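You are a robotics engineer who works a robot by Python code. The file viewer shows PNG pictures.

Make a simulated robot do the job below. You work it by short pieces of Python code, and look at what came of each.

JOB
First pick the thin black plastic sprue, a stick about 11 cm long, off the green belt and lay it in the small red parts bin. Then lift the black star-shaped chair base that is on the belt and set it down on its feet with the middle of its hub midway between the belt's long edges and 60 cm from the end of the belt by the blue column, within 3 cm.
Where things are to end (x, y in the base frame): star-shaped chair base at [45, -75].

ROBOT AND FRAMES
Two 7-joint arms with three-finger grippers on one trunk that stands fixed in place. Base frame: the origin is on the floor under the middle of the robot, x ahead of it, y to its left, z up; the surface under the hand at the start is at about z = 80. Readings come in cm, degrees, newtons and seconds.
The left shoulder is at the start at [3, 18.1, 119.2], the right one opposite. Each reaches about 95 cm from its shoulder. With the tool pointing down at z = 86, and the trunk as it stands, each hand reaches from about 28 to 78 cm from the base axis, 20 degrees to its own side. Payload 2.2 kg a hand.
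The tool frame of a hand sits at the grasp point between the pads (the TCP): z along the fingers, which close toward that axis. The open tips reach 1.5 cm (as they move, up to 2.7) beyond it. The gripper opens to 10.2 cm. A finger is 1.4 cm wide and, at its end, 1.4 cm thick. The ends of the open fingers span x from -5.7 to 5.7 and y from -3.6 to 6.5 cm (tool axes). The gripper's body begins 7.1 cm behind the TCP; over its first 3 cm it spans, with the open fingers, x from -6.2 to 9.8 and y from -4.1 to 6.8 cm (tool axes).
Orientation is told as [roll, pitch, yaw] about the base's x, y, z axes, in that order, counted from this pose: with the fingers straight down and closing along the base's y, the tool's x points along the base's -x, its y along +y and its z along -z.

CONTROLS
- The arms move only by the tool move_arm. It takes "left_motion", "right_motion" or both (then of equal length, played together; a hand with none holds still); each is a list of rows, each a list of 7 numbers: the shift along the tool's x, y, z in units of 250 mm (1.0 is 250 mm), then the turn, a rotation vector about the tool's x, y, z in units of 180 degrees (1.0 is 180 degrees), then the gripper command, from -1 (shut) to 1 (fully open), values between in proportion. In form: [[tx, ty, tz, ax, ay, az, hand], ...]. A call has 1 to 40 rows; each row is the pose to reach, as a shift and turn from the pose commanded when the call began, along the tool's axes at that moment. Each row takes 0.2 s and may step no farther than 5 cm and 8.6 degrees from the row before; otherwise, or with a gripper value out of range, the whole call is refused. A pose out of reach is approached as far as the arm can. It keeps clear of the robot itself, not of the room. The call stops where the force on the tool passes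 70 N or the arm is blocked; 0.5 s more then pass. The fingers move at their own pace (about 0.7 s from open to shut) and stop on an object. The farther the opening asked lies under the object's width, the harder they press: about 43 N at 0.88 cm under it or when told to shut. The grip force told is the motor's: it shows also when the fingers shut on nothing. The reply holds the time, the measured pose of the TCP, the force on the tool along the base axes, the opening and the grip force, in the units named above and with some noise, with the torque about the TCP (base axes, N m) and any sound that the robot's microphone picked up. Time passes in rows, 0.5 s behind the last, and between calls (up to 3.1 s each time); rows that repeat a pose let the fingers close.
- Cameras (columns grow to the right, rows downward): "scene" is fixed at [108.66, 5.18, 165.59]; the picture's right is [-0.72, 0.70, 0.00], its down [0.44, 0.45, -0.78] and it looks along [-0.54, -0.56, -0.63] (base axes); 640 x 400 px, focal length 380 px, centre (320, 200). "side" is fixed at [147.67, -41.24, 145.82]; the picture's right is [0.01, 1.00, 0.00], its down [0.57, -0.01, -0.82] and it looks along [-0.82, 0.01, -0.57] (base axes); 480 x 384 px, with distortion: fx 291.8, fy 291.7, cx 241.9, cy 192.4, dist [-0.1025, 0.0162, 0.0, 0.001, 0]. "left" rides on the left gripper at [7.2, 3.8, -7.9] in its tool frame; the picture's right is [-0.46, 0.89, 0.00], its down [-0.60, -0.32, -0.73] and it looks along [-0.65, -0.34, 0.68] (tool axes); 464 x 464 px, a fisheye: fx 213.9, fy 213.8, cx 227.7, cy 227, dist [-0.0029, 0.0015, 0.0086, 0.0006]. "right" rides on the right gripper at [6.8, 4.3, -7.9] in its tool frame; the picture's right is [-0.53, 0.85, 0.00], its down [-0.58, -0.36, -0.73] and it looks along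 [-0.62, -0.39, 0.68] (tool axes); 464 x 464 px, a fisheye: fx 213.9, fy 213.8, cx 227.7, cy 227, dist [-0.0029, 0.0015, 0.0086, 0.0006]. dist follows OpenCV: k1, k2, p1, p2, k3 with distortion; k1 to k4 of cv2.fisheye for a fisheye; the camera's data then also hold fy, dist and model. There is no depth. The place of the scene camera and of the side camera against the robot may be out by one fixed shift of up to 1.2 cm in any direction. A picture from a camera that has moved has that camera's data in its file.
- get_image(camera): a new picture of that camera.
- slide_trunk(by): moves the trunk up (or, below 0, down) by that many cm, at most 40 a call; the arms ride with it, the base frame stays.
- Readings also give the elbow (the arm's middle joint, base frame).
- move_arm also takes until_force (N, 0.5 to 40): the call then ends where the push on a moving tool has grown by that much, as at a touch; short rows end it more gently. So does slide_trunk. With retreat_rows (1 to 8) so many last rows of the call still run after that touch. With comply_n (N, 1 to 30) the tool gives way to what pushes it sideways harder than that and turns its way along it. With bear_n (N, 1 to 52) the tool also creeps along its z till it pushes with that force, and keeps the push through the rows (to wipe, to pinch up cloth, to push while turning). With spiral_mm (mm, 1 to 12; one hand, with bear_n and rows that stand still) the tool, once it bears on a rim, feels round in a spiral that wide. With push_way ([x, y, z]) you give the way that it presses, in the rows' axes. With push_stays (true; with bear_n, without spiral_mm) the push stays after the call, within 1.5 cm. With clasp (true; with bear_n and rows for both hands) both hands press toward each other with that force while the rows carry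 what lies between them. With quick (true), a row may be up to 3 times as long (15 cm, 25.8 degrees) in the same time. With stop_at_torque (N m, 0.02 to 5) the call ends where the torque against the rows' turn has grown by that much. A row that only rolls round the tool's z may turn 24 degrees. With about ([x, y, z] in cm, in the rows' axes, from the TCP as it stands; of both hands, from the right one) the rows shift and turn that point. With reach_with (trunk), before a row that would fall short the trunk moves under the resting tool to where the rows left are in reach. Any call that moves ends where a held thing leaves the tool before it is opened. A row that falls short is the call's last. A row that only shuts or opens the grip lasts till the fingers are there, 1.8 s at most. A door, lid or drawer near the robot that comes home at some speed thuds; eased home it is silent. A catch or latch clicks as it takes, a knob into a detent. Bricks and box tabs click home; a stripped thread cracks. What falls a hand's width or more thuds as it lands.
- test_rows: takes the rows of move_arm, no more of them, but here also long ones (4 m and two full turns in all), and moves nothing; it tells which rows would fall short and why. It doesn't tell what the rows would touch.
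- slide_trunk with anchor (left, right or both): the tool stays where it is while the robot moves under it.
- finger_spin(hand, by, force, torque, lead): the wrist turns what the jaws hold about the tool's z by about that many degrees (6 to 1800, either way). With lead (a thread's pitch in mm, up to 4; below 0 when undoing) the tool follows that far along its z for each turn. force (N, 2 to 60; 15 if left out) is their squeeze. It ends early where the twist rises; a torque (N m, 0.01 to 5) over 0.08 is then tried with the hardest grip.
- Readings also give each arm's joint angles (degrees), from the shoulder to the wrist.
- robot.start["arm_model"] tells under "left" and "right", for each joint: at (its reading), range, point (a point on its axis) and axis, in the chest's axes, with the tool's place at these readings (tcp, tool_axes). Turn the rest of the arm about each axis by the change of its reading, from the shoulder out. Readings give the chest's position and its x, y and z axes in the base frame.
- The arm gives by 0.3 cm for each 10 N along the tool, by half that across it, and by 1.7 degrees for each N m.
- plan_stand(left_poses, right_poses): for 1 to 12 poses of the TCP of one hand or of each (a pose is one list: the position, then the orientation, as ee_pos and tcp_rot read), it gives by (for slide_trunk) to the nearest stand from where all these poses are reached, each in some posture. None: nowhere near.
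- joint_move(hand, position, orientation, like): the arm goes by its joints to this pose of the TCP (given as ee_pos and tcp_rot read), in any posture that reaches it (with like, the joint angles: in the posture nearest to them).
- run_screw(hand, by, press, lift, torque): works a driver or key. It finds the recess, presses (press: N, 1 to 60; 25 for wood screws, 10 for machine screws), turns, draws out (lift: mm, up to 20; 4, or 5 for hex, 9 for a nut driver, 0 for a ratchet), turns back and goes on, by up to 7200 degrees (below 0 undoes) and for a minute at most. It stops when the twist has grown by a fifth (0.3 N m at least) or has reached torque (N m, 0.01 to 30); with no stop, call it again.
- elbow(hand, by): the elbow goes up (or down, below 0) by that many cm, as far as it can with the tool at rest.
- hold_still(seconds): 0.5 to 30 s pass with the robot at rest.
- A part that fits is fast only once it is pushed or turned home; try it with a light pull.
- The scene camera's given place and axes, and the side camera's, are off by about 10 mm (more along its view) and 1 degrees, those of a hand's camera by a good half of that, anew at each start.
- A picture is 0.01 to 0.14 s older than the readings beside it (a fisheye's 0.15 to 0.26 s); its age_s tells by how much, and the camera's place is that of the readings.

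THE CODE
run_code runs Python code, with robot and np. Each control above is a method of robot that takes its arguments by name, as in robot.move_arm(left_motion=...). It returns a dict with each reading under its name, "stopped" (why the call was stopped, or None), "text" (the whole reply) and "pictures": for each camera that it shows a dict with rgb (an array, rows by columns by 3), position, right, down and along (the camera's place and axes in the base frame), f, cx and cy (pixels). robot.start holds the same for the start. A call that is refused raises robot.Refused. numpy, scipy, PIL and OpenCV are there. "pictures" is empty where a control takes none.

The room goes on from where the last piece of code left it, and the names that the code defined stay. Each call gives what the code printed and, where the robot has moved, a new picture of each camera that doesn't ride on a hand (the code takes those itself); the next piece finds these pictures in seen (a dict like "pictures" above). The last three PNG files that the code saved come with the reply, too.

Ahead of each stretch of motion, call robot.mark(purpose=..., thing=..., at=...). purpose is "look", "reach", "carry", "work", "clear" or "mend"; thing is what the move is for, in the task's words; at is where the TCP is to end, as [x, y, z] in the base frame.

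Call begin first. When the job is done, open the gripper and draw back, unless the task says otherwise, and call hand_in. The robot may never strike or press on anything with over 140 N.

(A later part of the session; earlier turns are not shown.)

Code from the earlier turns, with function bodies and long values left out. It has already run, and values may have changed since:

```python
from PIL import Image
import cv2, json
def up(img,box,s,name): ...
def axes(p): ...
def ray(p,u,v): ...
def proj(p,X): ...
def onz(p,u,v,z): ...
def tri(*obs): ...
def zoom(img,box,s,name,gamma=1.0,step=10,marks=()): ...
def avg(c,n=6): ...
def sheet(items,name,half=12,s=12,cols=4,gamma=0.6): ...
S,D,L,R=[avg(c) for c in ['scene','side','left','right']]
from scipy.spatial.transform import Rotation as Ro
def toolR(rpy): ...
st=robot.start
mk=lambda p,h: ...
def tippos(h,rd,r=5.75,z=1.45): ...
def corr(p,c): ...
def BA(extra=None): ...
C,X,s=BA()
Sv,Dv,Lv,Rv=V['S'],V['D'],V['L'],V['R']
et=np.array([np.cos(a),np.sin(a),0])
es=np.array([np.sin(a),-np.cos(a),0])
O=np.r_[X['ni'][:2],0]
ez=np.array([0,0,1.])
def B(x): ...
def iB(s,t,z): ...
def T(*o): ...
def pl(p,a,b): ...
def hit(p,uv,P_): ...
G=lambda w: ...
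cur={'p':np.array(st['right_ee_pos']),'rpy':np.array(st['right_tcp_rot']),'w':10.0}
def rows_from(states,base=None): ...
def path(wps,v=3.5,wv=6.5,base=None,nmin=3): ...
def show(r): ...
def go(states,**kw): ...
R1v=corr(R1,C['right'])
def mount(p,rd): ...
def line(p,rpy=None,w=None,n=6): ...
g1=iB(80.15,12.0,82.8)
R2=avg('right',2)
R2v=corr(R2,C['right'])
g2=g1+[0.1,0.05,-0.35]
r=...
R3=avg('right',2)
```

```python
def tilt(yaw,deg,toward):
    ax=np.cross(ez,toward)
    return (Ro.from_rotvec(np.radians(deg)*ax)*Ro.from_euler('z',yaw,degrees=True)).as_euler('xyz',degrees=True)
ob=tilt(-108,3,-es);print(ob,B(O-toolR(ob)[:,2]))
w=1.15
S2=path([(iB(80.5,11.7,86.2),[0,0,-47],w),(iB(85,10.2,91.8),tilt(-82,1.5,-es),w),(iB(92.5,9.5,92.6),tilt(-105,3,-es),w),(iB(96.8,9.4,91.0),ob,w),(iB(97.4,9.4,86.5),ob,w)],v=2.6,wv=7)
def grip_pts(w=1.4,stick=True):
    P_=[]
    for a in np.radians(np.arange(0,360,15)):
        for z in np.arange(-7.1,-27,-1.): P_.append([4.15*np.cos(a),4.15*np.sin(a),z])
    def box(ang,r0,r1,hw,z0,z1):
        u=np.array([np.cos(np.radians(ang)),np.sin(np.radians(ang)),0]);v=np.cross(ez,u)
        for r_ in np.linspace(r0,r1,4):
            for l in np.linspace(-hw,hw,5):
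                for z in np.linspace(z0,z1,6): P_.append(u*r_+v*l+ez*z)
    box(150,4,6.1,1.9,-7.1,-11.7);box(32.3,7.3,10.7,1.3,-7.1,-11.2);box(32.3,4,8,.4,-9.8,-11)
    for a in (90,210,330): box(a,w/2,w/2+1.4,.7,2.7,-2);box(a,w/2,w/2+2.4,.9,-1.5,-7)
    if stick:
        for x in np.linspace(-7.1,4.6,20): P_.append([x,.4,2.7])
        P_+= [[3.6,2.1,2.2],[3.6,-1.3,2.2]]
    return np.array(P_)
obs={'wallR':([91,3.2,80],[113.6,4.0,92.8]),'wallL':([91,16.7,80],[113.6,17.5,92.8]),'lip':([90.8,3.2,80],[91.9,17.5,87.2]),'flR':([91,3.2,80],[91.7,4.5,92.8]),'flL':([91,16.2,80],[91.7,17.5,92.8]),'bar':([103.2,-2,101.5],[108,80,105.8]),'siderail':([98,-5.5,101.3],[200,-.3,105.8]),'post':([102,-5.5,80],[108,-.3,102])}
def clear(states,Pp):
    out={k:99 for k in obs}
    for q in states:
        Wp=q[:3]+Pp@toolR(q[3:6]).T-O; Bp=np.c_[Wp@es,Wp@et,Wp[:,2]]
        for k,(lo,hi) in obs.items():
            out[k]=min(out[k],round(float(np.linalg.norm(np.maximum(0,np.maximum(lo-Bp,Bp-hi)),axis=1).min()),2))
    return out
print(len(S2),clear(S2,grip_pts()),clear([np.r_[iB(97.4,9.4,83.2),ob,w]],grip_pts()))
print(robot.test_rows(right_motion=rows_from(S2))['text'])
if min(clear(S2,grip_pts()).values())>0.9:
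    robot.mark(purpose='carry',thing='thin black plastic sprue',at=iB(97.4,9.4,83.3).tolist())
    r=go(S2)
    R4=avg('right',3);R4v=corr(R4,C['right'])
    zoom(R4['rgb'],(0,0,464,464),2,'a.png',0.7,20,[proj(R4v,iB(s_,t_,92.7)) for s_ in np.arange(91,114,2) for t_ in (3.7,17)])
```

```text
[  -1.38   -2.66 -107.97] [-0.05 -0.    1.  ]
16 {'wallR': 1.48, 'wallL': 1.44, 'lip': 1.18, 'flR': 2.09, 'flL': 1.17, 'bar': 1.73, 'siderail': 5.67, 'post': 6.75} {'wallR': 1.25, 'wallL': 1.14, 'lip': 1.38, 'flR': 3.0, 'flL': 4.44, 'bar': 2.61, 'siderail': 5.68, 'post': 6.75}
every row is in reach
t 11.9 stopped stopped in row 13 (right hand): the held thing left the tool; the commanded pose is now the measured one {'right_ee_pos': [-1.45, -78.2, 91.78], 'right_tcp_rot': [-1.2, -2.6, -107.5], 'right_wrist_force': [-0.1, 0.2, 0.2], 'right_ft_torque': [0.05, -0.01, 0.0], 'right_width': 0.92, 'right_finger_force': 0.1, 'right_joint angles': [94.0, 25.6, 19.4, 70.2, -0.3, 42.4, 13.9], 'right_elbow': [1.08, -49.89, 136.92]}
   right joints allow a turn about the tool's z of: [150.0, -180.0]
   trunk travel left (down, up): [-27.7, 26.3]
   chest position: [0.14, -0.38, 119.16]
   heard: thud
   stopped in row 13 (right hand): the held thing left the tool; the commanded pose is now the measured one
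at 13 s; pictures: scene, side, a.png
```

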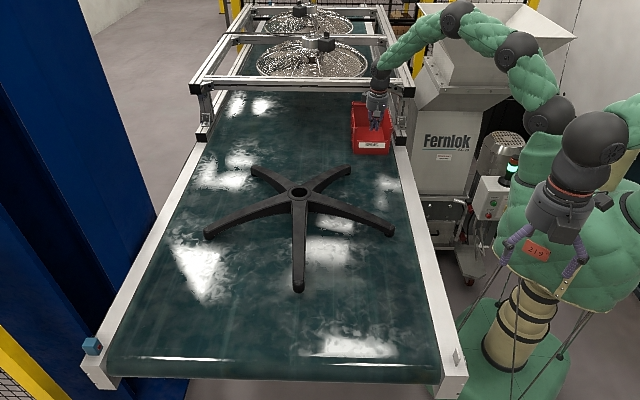

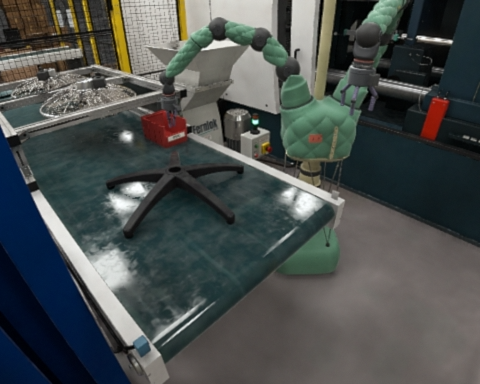

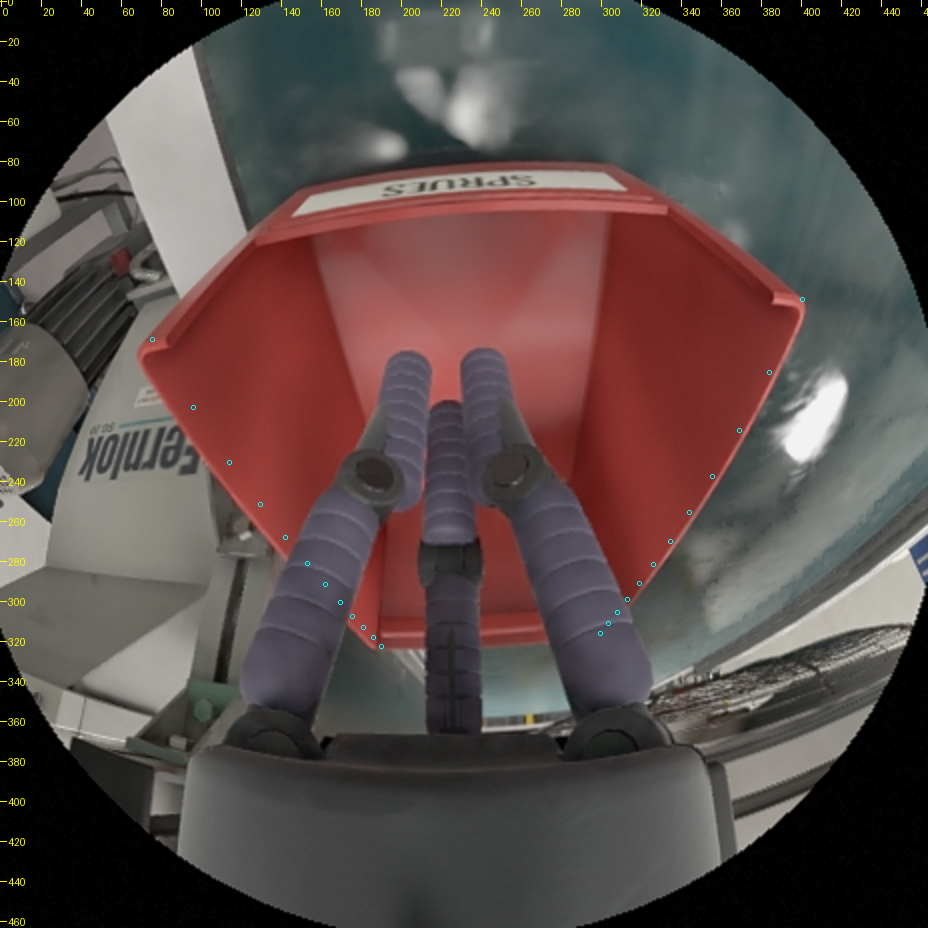

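```python
S5,D5,L5=avg('scene'),avg('side'),avg('left',3)
zoom(S5['rgb'],(300,90,450,230),7,'a.png',0.6,10)
zoom(D5['rgb'],(120,100,250,190),8,'b.png',0.6,10)
d1=np.abs(S5['rgb'].astype(int)-S['rgb']).max(2);d2=np.abs(D5['rgb'].astype(int)-D['rgb']).max(2);d3=np.abs(L5['rgb'].astype(int)-L['rgb']).max(2)
o=np.zeros((864,1120),np.uint8);o[:400,:640]=(d1*5).clip(0,255);o[:384,640:]=(d2*5).clip(0,255);o[400:,:464]=(d3*5).clip(0,255)
Image.fromarray(o).save('c.png')
```

```text
at 13 s; pictures: a.png, b.png, c.png
```

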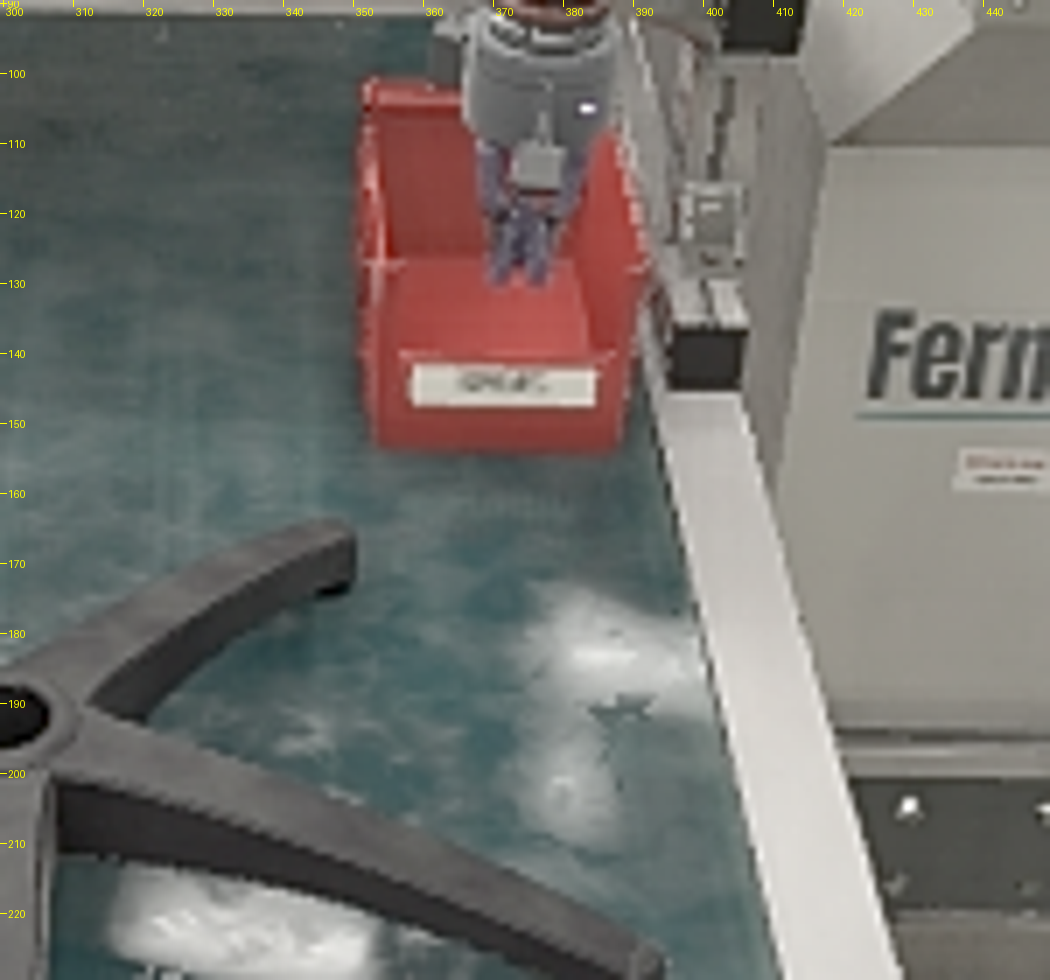

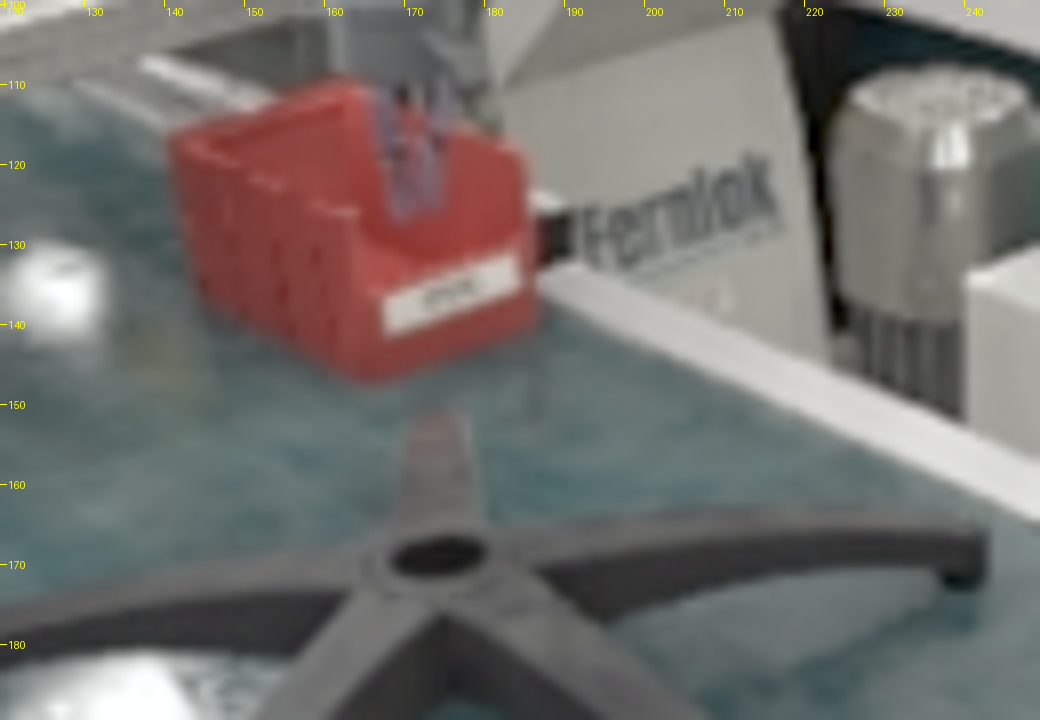

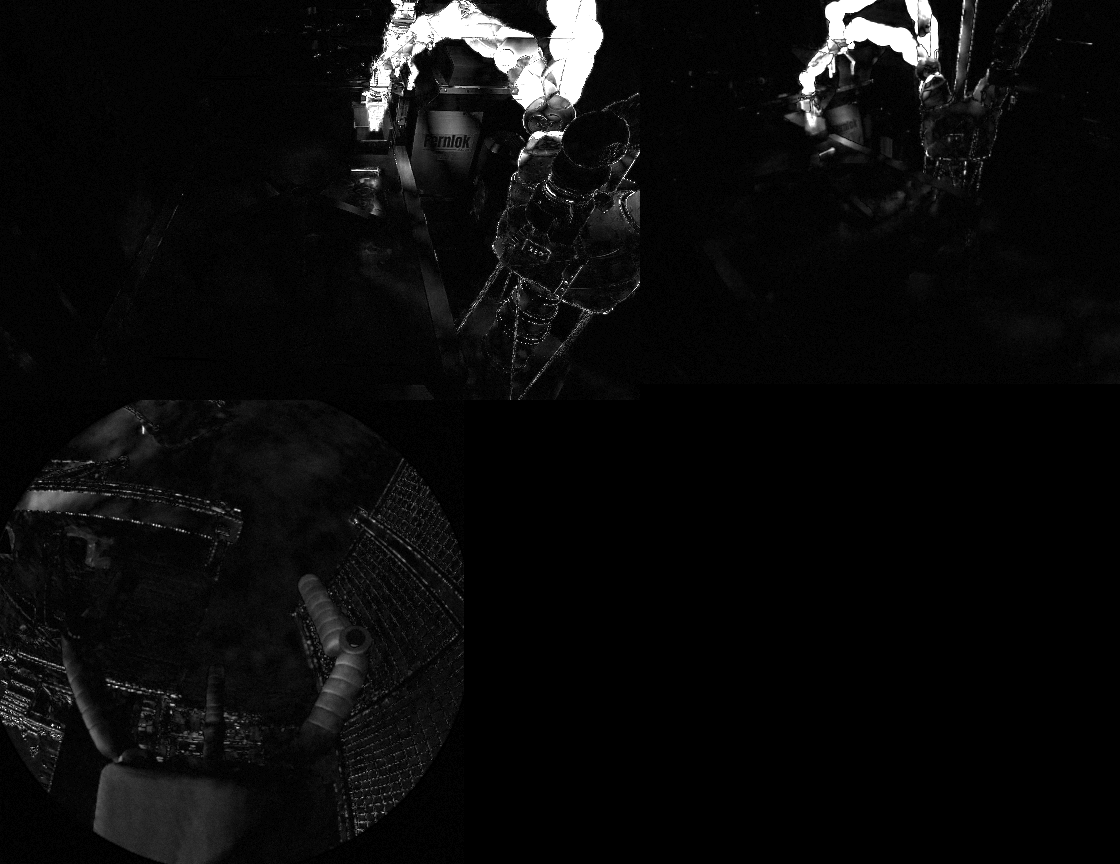

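```python
R4=avg('right',5);R4v=corr(R4,C['right'])
zoom(R4['rgb'],(120,60,350,270),5,'a.png',0.7,10)
zoom(S5['rgb'],(400,170,600,400),5,'b.png',0.6,20)
print(B(R4v['position']),B(onz(R4v,225,108,80.5)),B(onz(R4v,225,175,80.5)),B(onz(R4v,283,240,80.5)),B(onz(Sv,372,140,80.5)))
print(B(onz(R4v,157,118,80.5)),B(onz(R4v,305,108,80.5)),B(onz(R4v,180,210,80.5)))
print(T((R4v,284,240),(R1v,80,277),(Rv,51.5,109)))
```

```text
[87.58 10.04 99.05] [93.81  9.71 80.5 ] [101.3   9.1  80.5] [113.97  16.9   80.5 ] [102.02   8.83  80.5 ]
[93.9  3.5 80.5] [93.9  16.93 80.5 ] [106.1    3.02  80.5 ]
(array([ -8.8 , -96.28,  80.73]), array([113.71,  17.13,  80.73]), [0.14, 0.1, 0.06])
at 13 s; pictures: a.png, b.png
```

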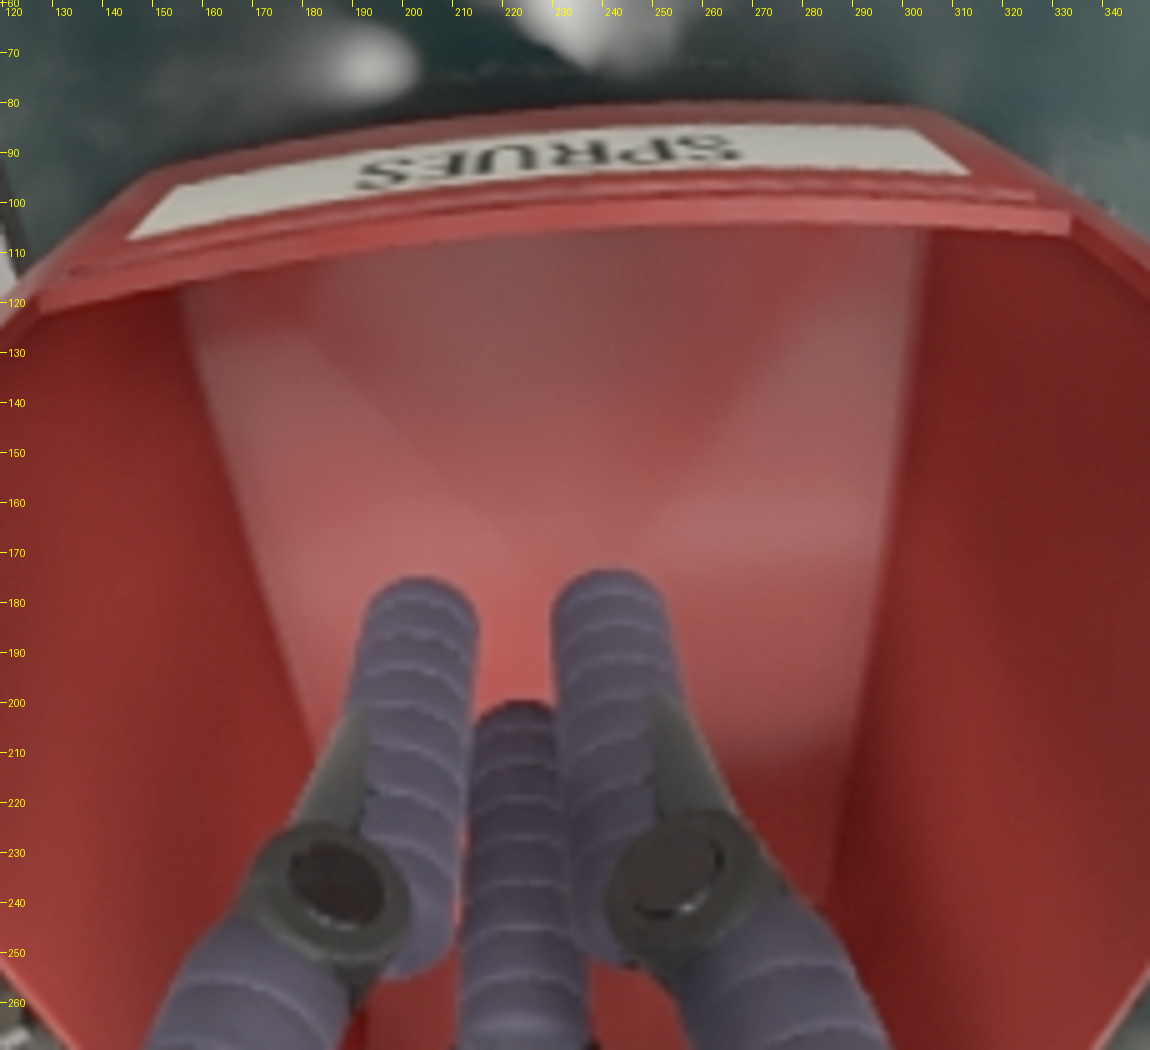

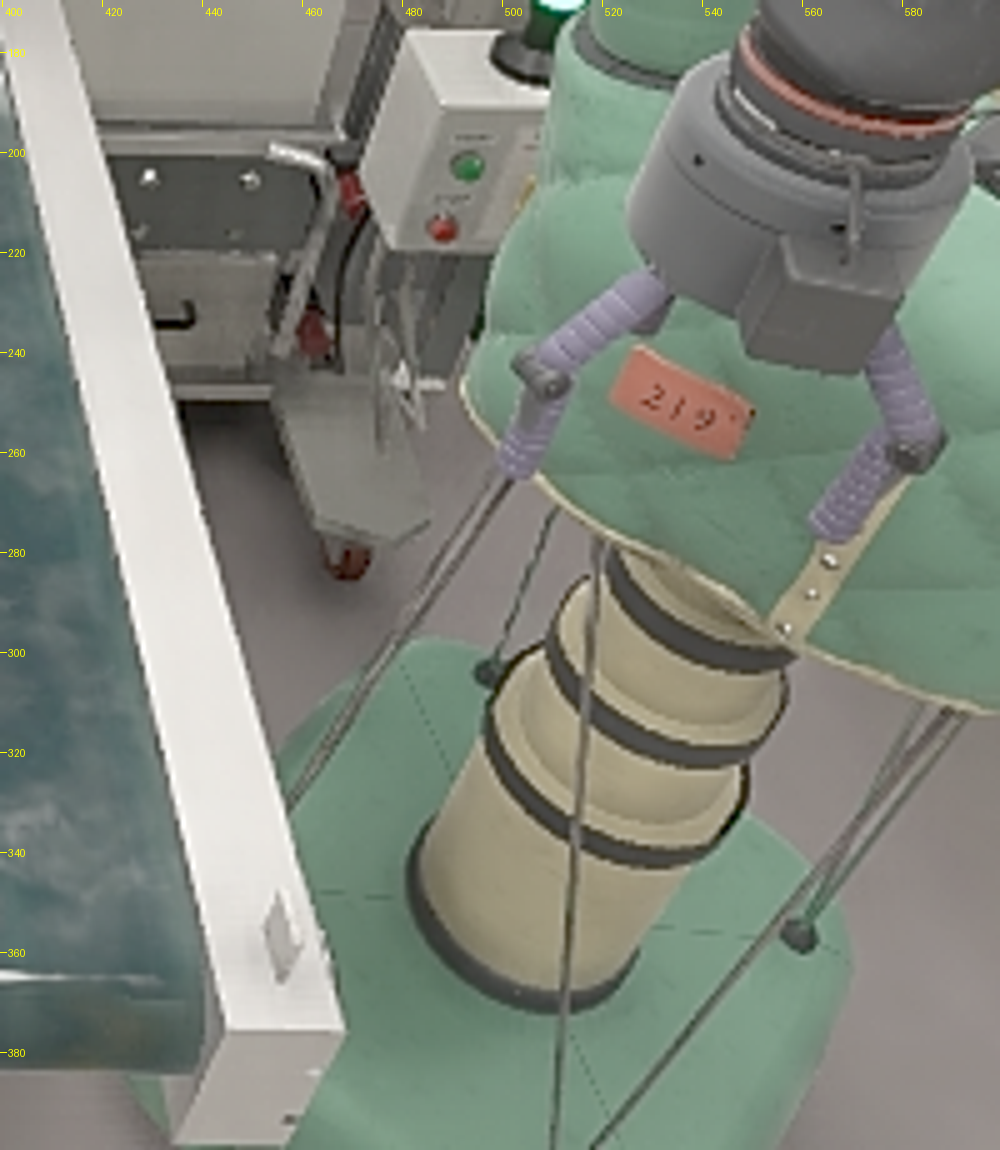

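```python
cur.update(p=np.array(r['right_ee_pos']),rpy=np.array(r['right_tcp_rot']))
S3=path([(iB(95,10,97.5),[0,0,-92],2),(iB(94.5,16,103),[0,0,-22],6)],v=3,wv=7)
print(len(S3),clear(S3[:4],grip_pts(2,False)),clear(S3[3:],grip_pts(6,False)))
print(robot.test_rows(right_motion=rows_from(S3))['text'])
robot.mark(purpose='mend',thing='thin black plastic sprue',at=iB(94.5,16,103).tolist())
r=go(S3)
R6=avg('right',3);R6v=corr(R6,C['right'])
zoom(R6['rgb'],(0,0,464,464),2,'a.png',0.7,20)
```

```text
15 {'wallR': 2.5, 'wallL': 4.07, 'lip': 3.43, 'flR': 3.15, 'flL': 4.57, 'bar': 3.22, 'siderail': 5.98, 'post': 7.67} {'wallR': 3.12, 'wallL': 3.97, 'lip': 8.19, 'flR': 3.36, 'flL': 3.63, 'bar': 2.95, 'siderail': 6.11, 'post': 8.86}
every row is in reach
t 16.1 stopped None {'right_ee_pos': [3.93, -81.89, 103.17], 'right_tcp_rot': [0.0, 0.1, -22.0], 'right_wrist_force': [0.4, 0.7, 0.2], 'right_ft_torque': [0.0, -0.04, -0.03], 'right_width': 5.85, 'right_finger_force': 0.1, 'right_joint angles': [89.3, 25.9, 11.1, 61.1, -0.2, 61.8, -67.2], 'right_elbow': [3.43, -49.32, 139.35]}
   right joints allow a turn about the tool's z of: [240.0, -100.0]
   trunk travel left (down, up): [-27.7, 26.3]
   chest position: [0.18, -0.33, 119.16]
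at 16 s; pictures: scene, side, a.png
```

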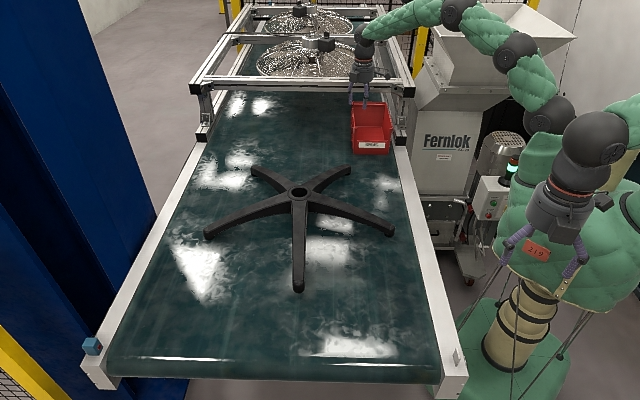

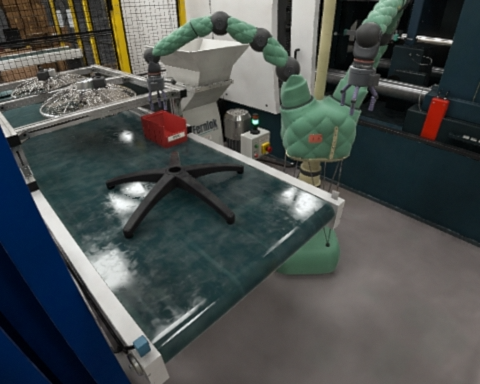

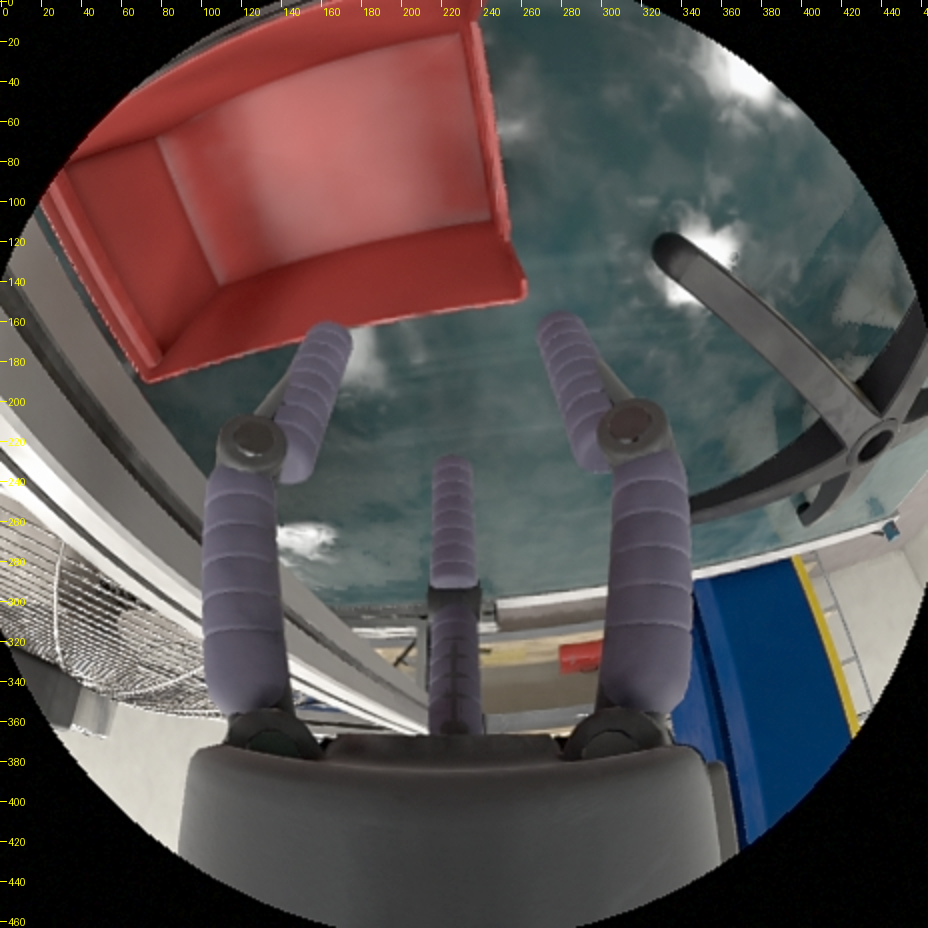

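```python
S6,D6,L6=avg('scene',8),avg('side',8),avg('left',6)
def dif(a,b):
    a=a.astype(np.float32).mean(2);b=b.astype(np.float32).mean(2)
    d=np.log(a+8)-np.log(b+8); d-=cv2.medianBlur((d*60+128).clip(0,255).astype(np.uint8),15)/60.-128/60.
    return (128+d*300).clip(0,255).astype(np.uint8)
Image.fromarray(dif(S6['rgb'],S['rgb'])).resize((1600,1000),Image.BICUBIC).save('a.png')
Image.fromarray(dif(D6['rgb'],D['rgb'])).resize((1200,960),Image.BICUBIC).save('b.png')
o=np.vstack([L['rgb'][:130,30:330],L6['rgb'][:130,30:330]])
zoom(o,(0,0,300,260),4,'c.png',0.6,20)
```

```text
at 16 s; pictures: a.png, b.png, c.png
```

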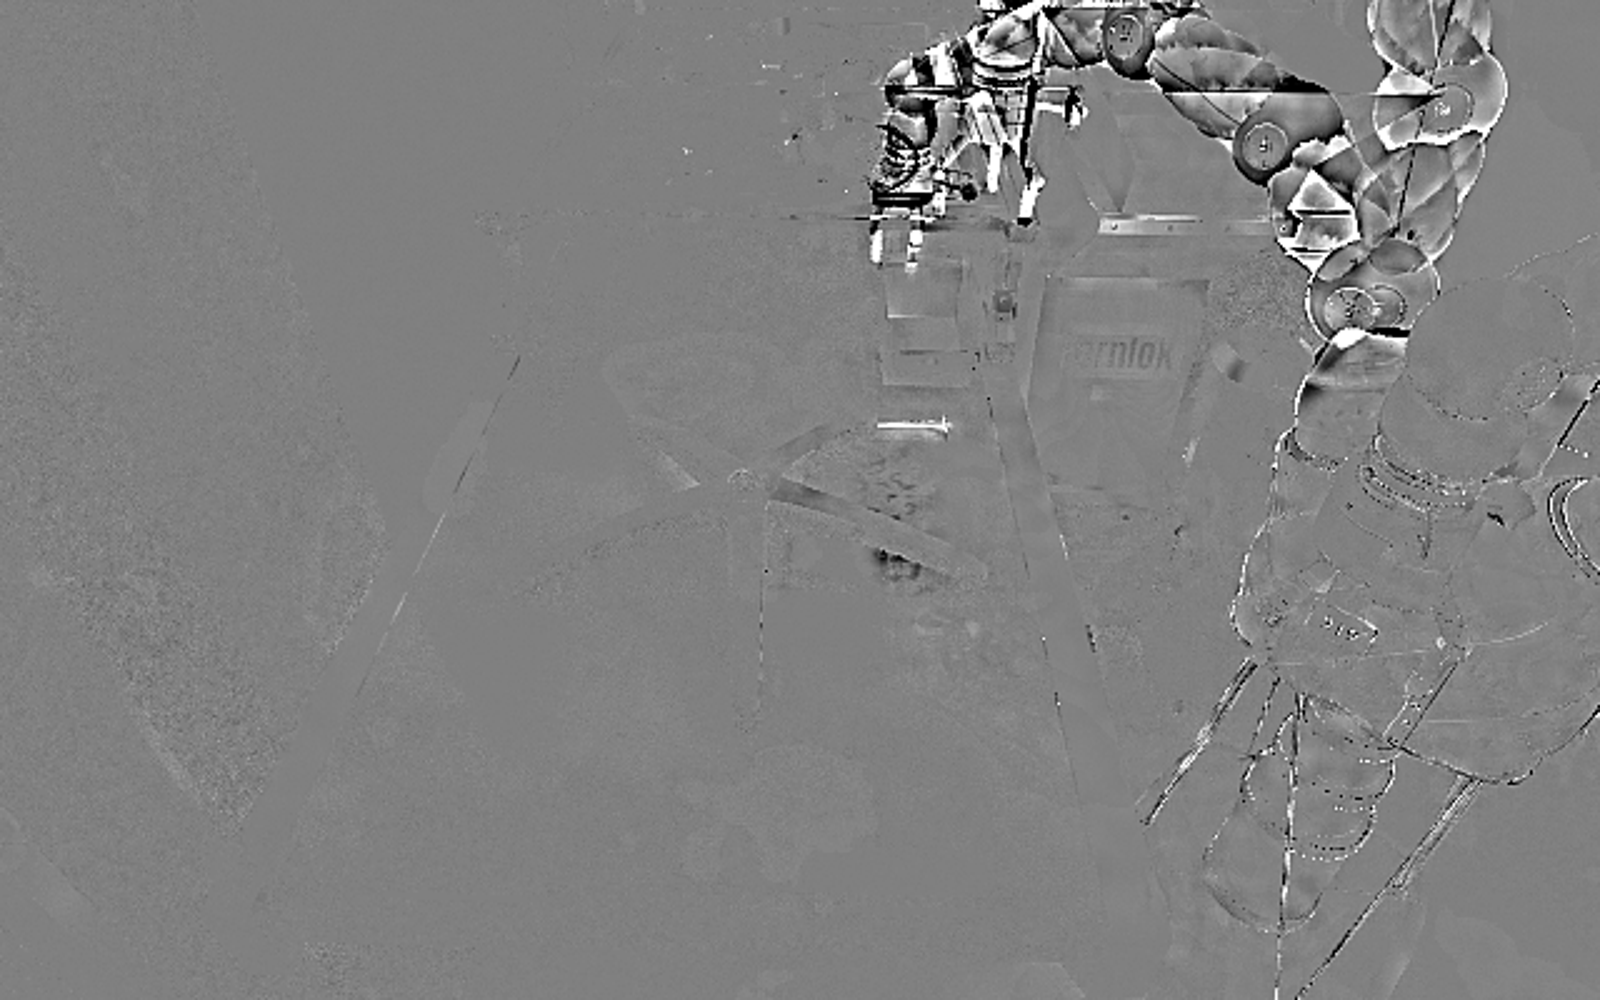

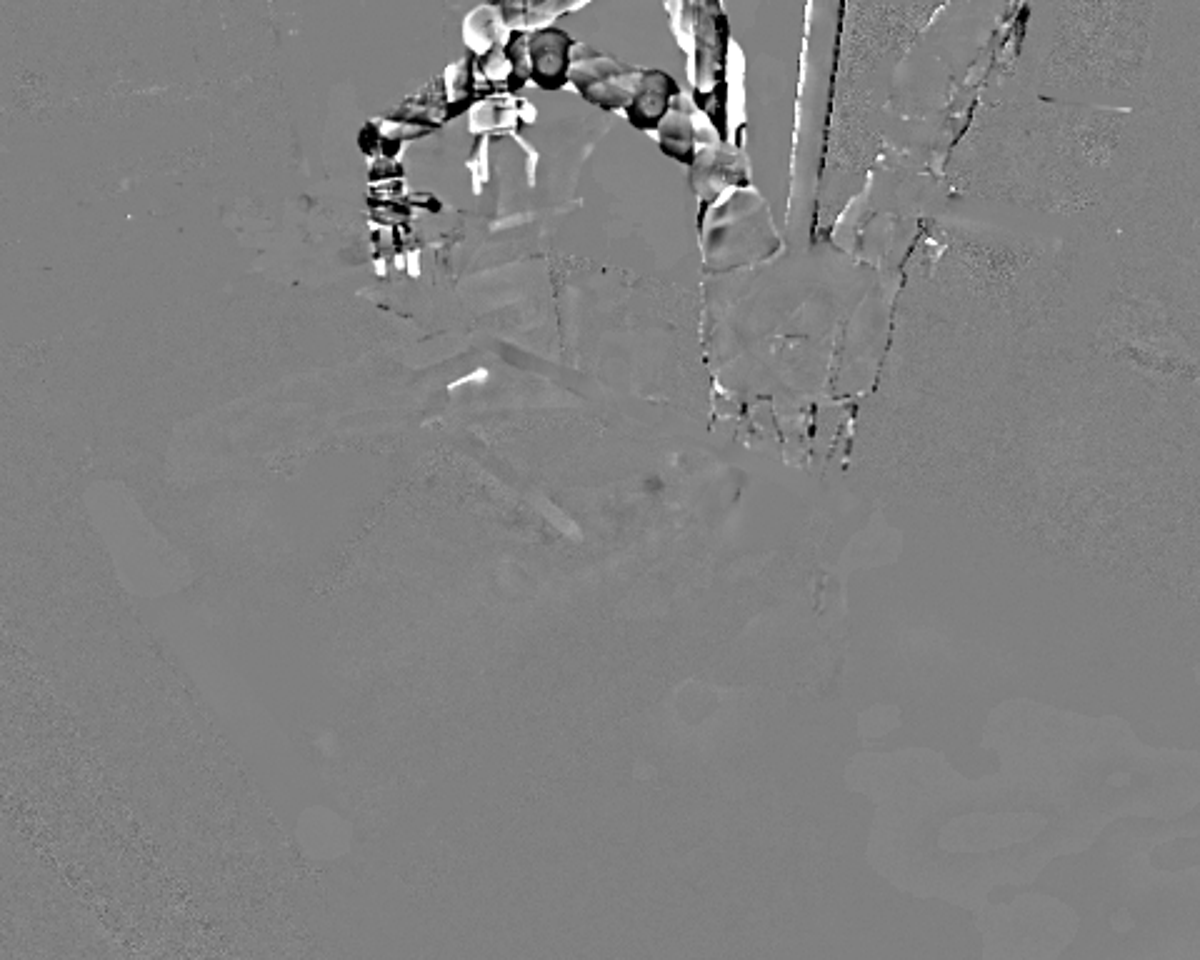

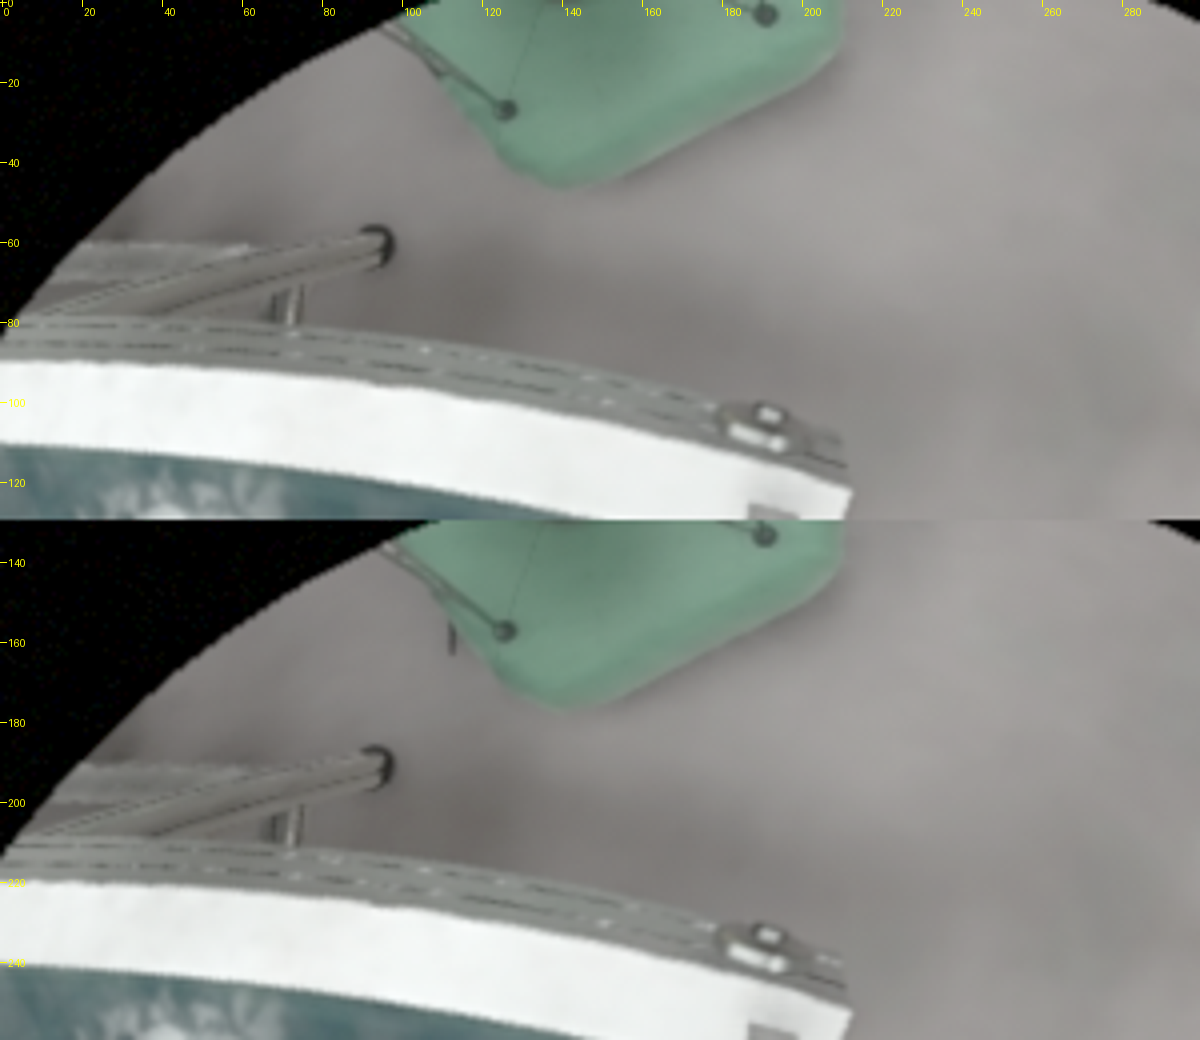

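```python
L6v=corr(L6,C['left'])
for uv in [(142.5,33),(142.3,26)]:
    x=onz(L6v,*uv,0.4);print(x,B(x))
print('conv foot',onz(L6v,123,61,0),B(onz(L6v,123,61,0)))
for uv in [(137,15),(143,26),(155,41),(170,46),(238,15)]:
    print('base outline',onz(L6v,*uv,0),onz(L6v,*uv,12))
print('anchor',T((L6v,155.5,27),(Sv,455,352)))
print('anchor2',T((L6v,220.5,3),(Sv,559.5,356.5),(Dv,327,244)))
zoom(L6['rgb'],(120,5,170,50),16,'a.png',0.7,5)
x=onz(L6v,142.4,27,0.4)
for z in (3,8,15):
  for o_ in ([0,0,0],[0,0,90],[0,0,-90],[0,0,180]):
    print(z,o_,robot.plan_stand(right_poses=[[x[0],x[1],z,*o_]])['text'].split('\n')[0])
```

```text
[  8.01 -28.38   0.4 ] [ 54.03 -19.37   0.4 ]
[  4.56 -26.3    0.4 ] [ 55.03 -23.27   0.4 ]
conv foot [ 14.08 -46.66   0.  ] [62.57 -2.1   0.  ]
base outline [ -2.8 -25.3   0. ] [  1.52 -22.52  12.  ]
base outline [  4.68 -26.09   0.  ] [  8.28 -23.23  12.  ]
base outline [ 16.12 -25.45   0.  ] [ 18.61 -22.66  12.  ]
base outline [ 23.41 -20.35   0.  ] [ 25.19 -18.04  12.  ]
base outline [25.68 17.89  0.  ] [27.24 16.49 12.  ]
anchor (array([ 15.77, -14.91,  22.84]), array([ 39.05, -23.49,  22.84]), [1.57, 1.57])
anchor2 (array([19.85, 11.01, 37.31]), array([ 17.93, -39.07,  37.31]), [3.75, 15.25, 12.07])
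3 [0, 0, 0] by: None
3 [0, 0, 90] by: None
3 [0, 0, -90] by: None
3 [0, 0, 180] by: None
8 [0, 0, 0] by: None
8 [0, 0, 90] by: None
8 [0, 0, -90] by: None
8 [0, 0, 180] by: None
15 [0, 0, 0] by: None
15 [0, 0, 90] by: None
15 [0, 0, -90] by: None
15 [0, 0, 180] by: -20.0
at 16 s; pictures: scene, side, a.png
```

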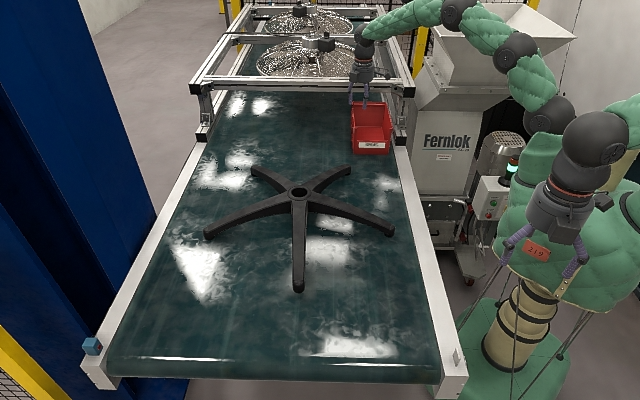

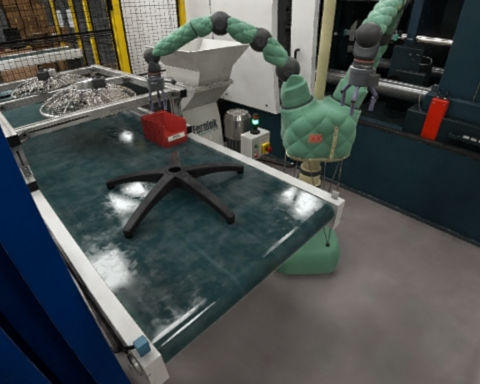

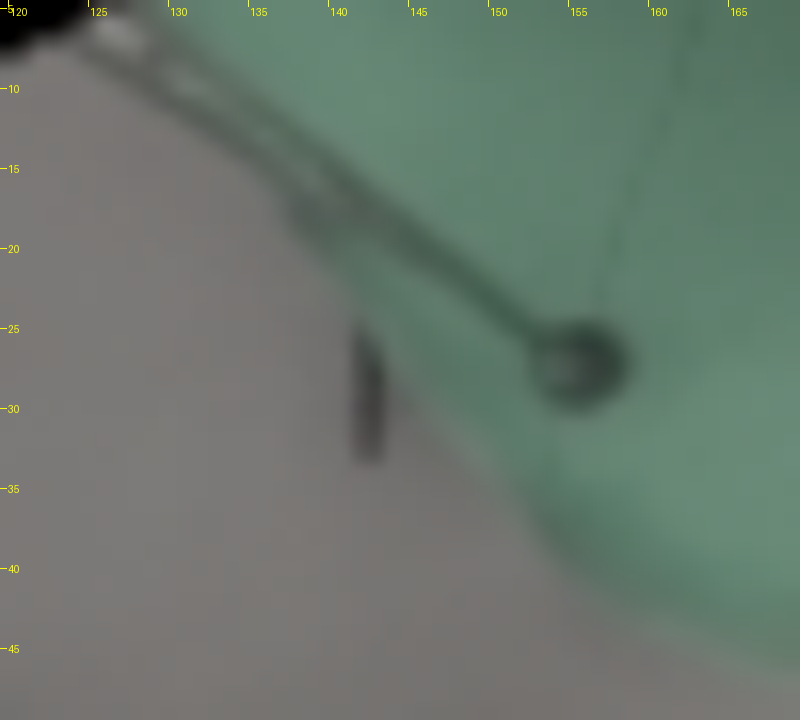

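```python
AM=st['arm_model']['right']
def fk(q,chest=(0.2,-0.3,119.1),AM=AM):
    Rm=np.eye(3);tt=np.zeros(3);P_=[]
    for i in range(7):
        p=np.array(AM['point'][i]);a=np.array(AM['axis'][i]);a=a/np.linalg.norm(a)
        P_.append(Rm@p+tt)
        Ri=Ro.from_rotvec(a*np.radians(q[i]-AM['at'][i])).as_matrix()
        tt=tt+Rm@(p-Ri@p);Rm=Rm@Ri
    P_.append(Rm@np.array(AM['tcp'])+tt)
    CA=np.array(st['chest axes']).T
    return np.array(P_)@CA.T+chest,CA@Rm@np.array(AM['tool_axes']).T
print(fk(r['right_joint angles'],r['chest position']),r['right_ee_pos'])
print('lamp',T((Sv,512,168),(Dv,254.7,121)))
print('green btn',T((Sv,493,203),(Dv,255.5,146)))
print('red btn',T((Sv,488,215),(Dv,255.5,155)))
print('motor top',T((Sv,506,138),(Dv,237.5,111)))
print('hopper FL',T((Sv,442,35.5),(Dv,199,62)))
print('hopper FR',T((Sv,556,36),(Dv,251,43.5)))
t_=robot.test_rows(right_motion=rows_from([np.r_[0,-40,105,0,0,-22,3],np.r_[0,-38,70,0,0,-22,3],np.r_[3,-34,35,0,0,-22,3]]))
print(t_.keys(),t_['text'])
for yaw in (0,-60,-120,-180):
  for tl in (0,15):
    t_=robot.test_rows(right_motion=rows_from([np.r_[0,-40,105,0,0,-22,3],np.r_[0,-38,70,0,0,yaw,3],np.r_[3,-34,35,0,0,yaw,3],np.r_[5,-27.3,2.8,tilt(yaw,tl,[0,-1,0]),3]]))
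    print(yaw,tl,t_['text'])
zoom(D6['rgb'],(200,20,380,290),4,'a.png',0.7,20)
zoom(S6['rgb'],(400,0,640,400),3,'b.png',0.7,20)
```

```text
(array([[  2.95, -12.54, 103.56],
       [  2.94, -18.28, 119.3 ],
       [  3.05, -31.73, 132.31],
       [  3.22, -49.5 , 139.3 ],
       [  3.36, -61.05, 137.44],
       [  3.64, -81.76, 126.35],
       [  3.65, -81.77, 119.35],
       [  3.67, -81.78, 103.5 ]]), array([[-0.93,  0.38,  0.  ],
       [ 0.38,  0.93, -0.  ],
       [-0.  , -0.  , -1.  ]])) [3.93, -81.89, 103.17]
lamp (array([-30.69, -31.34,  80.22]), array([ 83.65, -44.46,  80.22]), [0.36, 0.36])
green btn (array([-23.22, -31.09,  66.42]), array([ 78.15, -39.39,  66.42]), [0.08, 0.08])
red btn (array([-22.45, -31.02,  60.39]), array([ 77.56, -38.9 ,  60.39]), [0.05, 0.05])
motor top (array([-48.12, -42.54,  81.42]), array([103.92, -48.74,  81.42]), [0.01, 0.01])
hopper FL (array([-16.48, -63.58, 122.25]), array([ 96.19, -11.54, 122.25]), [3.19, 3.19])
hopper FR (array([-36.42, -34.59, 126.62]), array([ 90.01, -46.18, 126.62]), [0.87, 0.87])
dict_keys(['stopped', 'text', 'right hand would fall short', 'pictures']) right hand would fall short: row 2, 3 (row 2: joint 3, 7 at its end (1 is at the shoulder); short by 6.2 cm and 0.0 degrees; another posture of the arm reaches the last pose; with reach_with the robot looks for a place from which the rows are in reach)
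0 0 right hand would fall short: row 2, 3, 4 (row 2: joint 3, 7 at its end (1 is at the shoulder); short by 6.6 cm and 4.0 degrees; no clear posture reaches the last pose from here; with reach_with the robot looks for a place from which the rows are in reach)
0 15 right hand would fall short: row 2, 3, 4 (row 2: joint 3, 7 at its end (1 is at the shoulder); short by 6.6 cm and 4.0 degrees; no clear posture reaches the last pose from here; with reach_with the robot looks for a place from which the rows are in reach)
-60 0 right hand would fall short: row 2, 3, 4 (row 2: joint 3, 7 at its end (1 is at the shoulder); short by 3.5 cm and 4.0 degrees; no clear posture reaches the last pose from here; with reach_with the robot looks for a place from which the rows are in reach)
-60 15 right hand would fall short: row 2, 3, 4 (row 2: joint 3, 7 at its end (1 is at the shoulder); short by 3.5 cm and 4.0 degrees; no clear posture reaches the last pose from here; with reach_with the robot looks for a place from which the rows are in reach)
-120 0 right hand would fall short: row 4 (row 4: joint 2, 5 at its end (1 is at the shoulder); short by 26.3 cm and 0.0 degrees; no clear posture reaches the last pose from here; with reach_with the robot looks for a place from which the rows are in reach)
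-120 15 right hand would fall short: row 4 (row 4: joint 2 at its end (1 is at the shoulder); short by 26.2 cm and 13.0 degrees; no clear posture reaches the last pose from here; with reach_with the robot looks for a place from which the rows are in reach)
-180 0 right hand would fall short: row 4 (row 4: joint 2, 5 at its end (1 is at the shoulder); short by 26.4 cm and 0.0 degrees; no clear posture reaches the last pose from here; with reach_with the robot looks for a place from which the rows are in reach)
-180 15 right hand would fall short: row 4 (row 4: joint 2 at its end (1 is at the shoulder); short by 26.3 cm and 16.0 degrees; no clear posture reaches the last pose from here; with reach_with the robot looks for a place from which the rows are in reach)
at 16 s; pictures: scene, side, a.png, b.png
```

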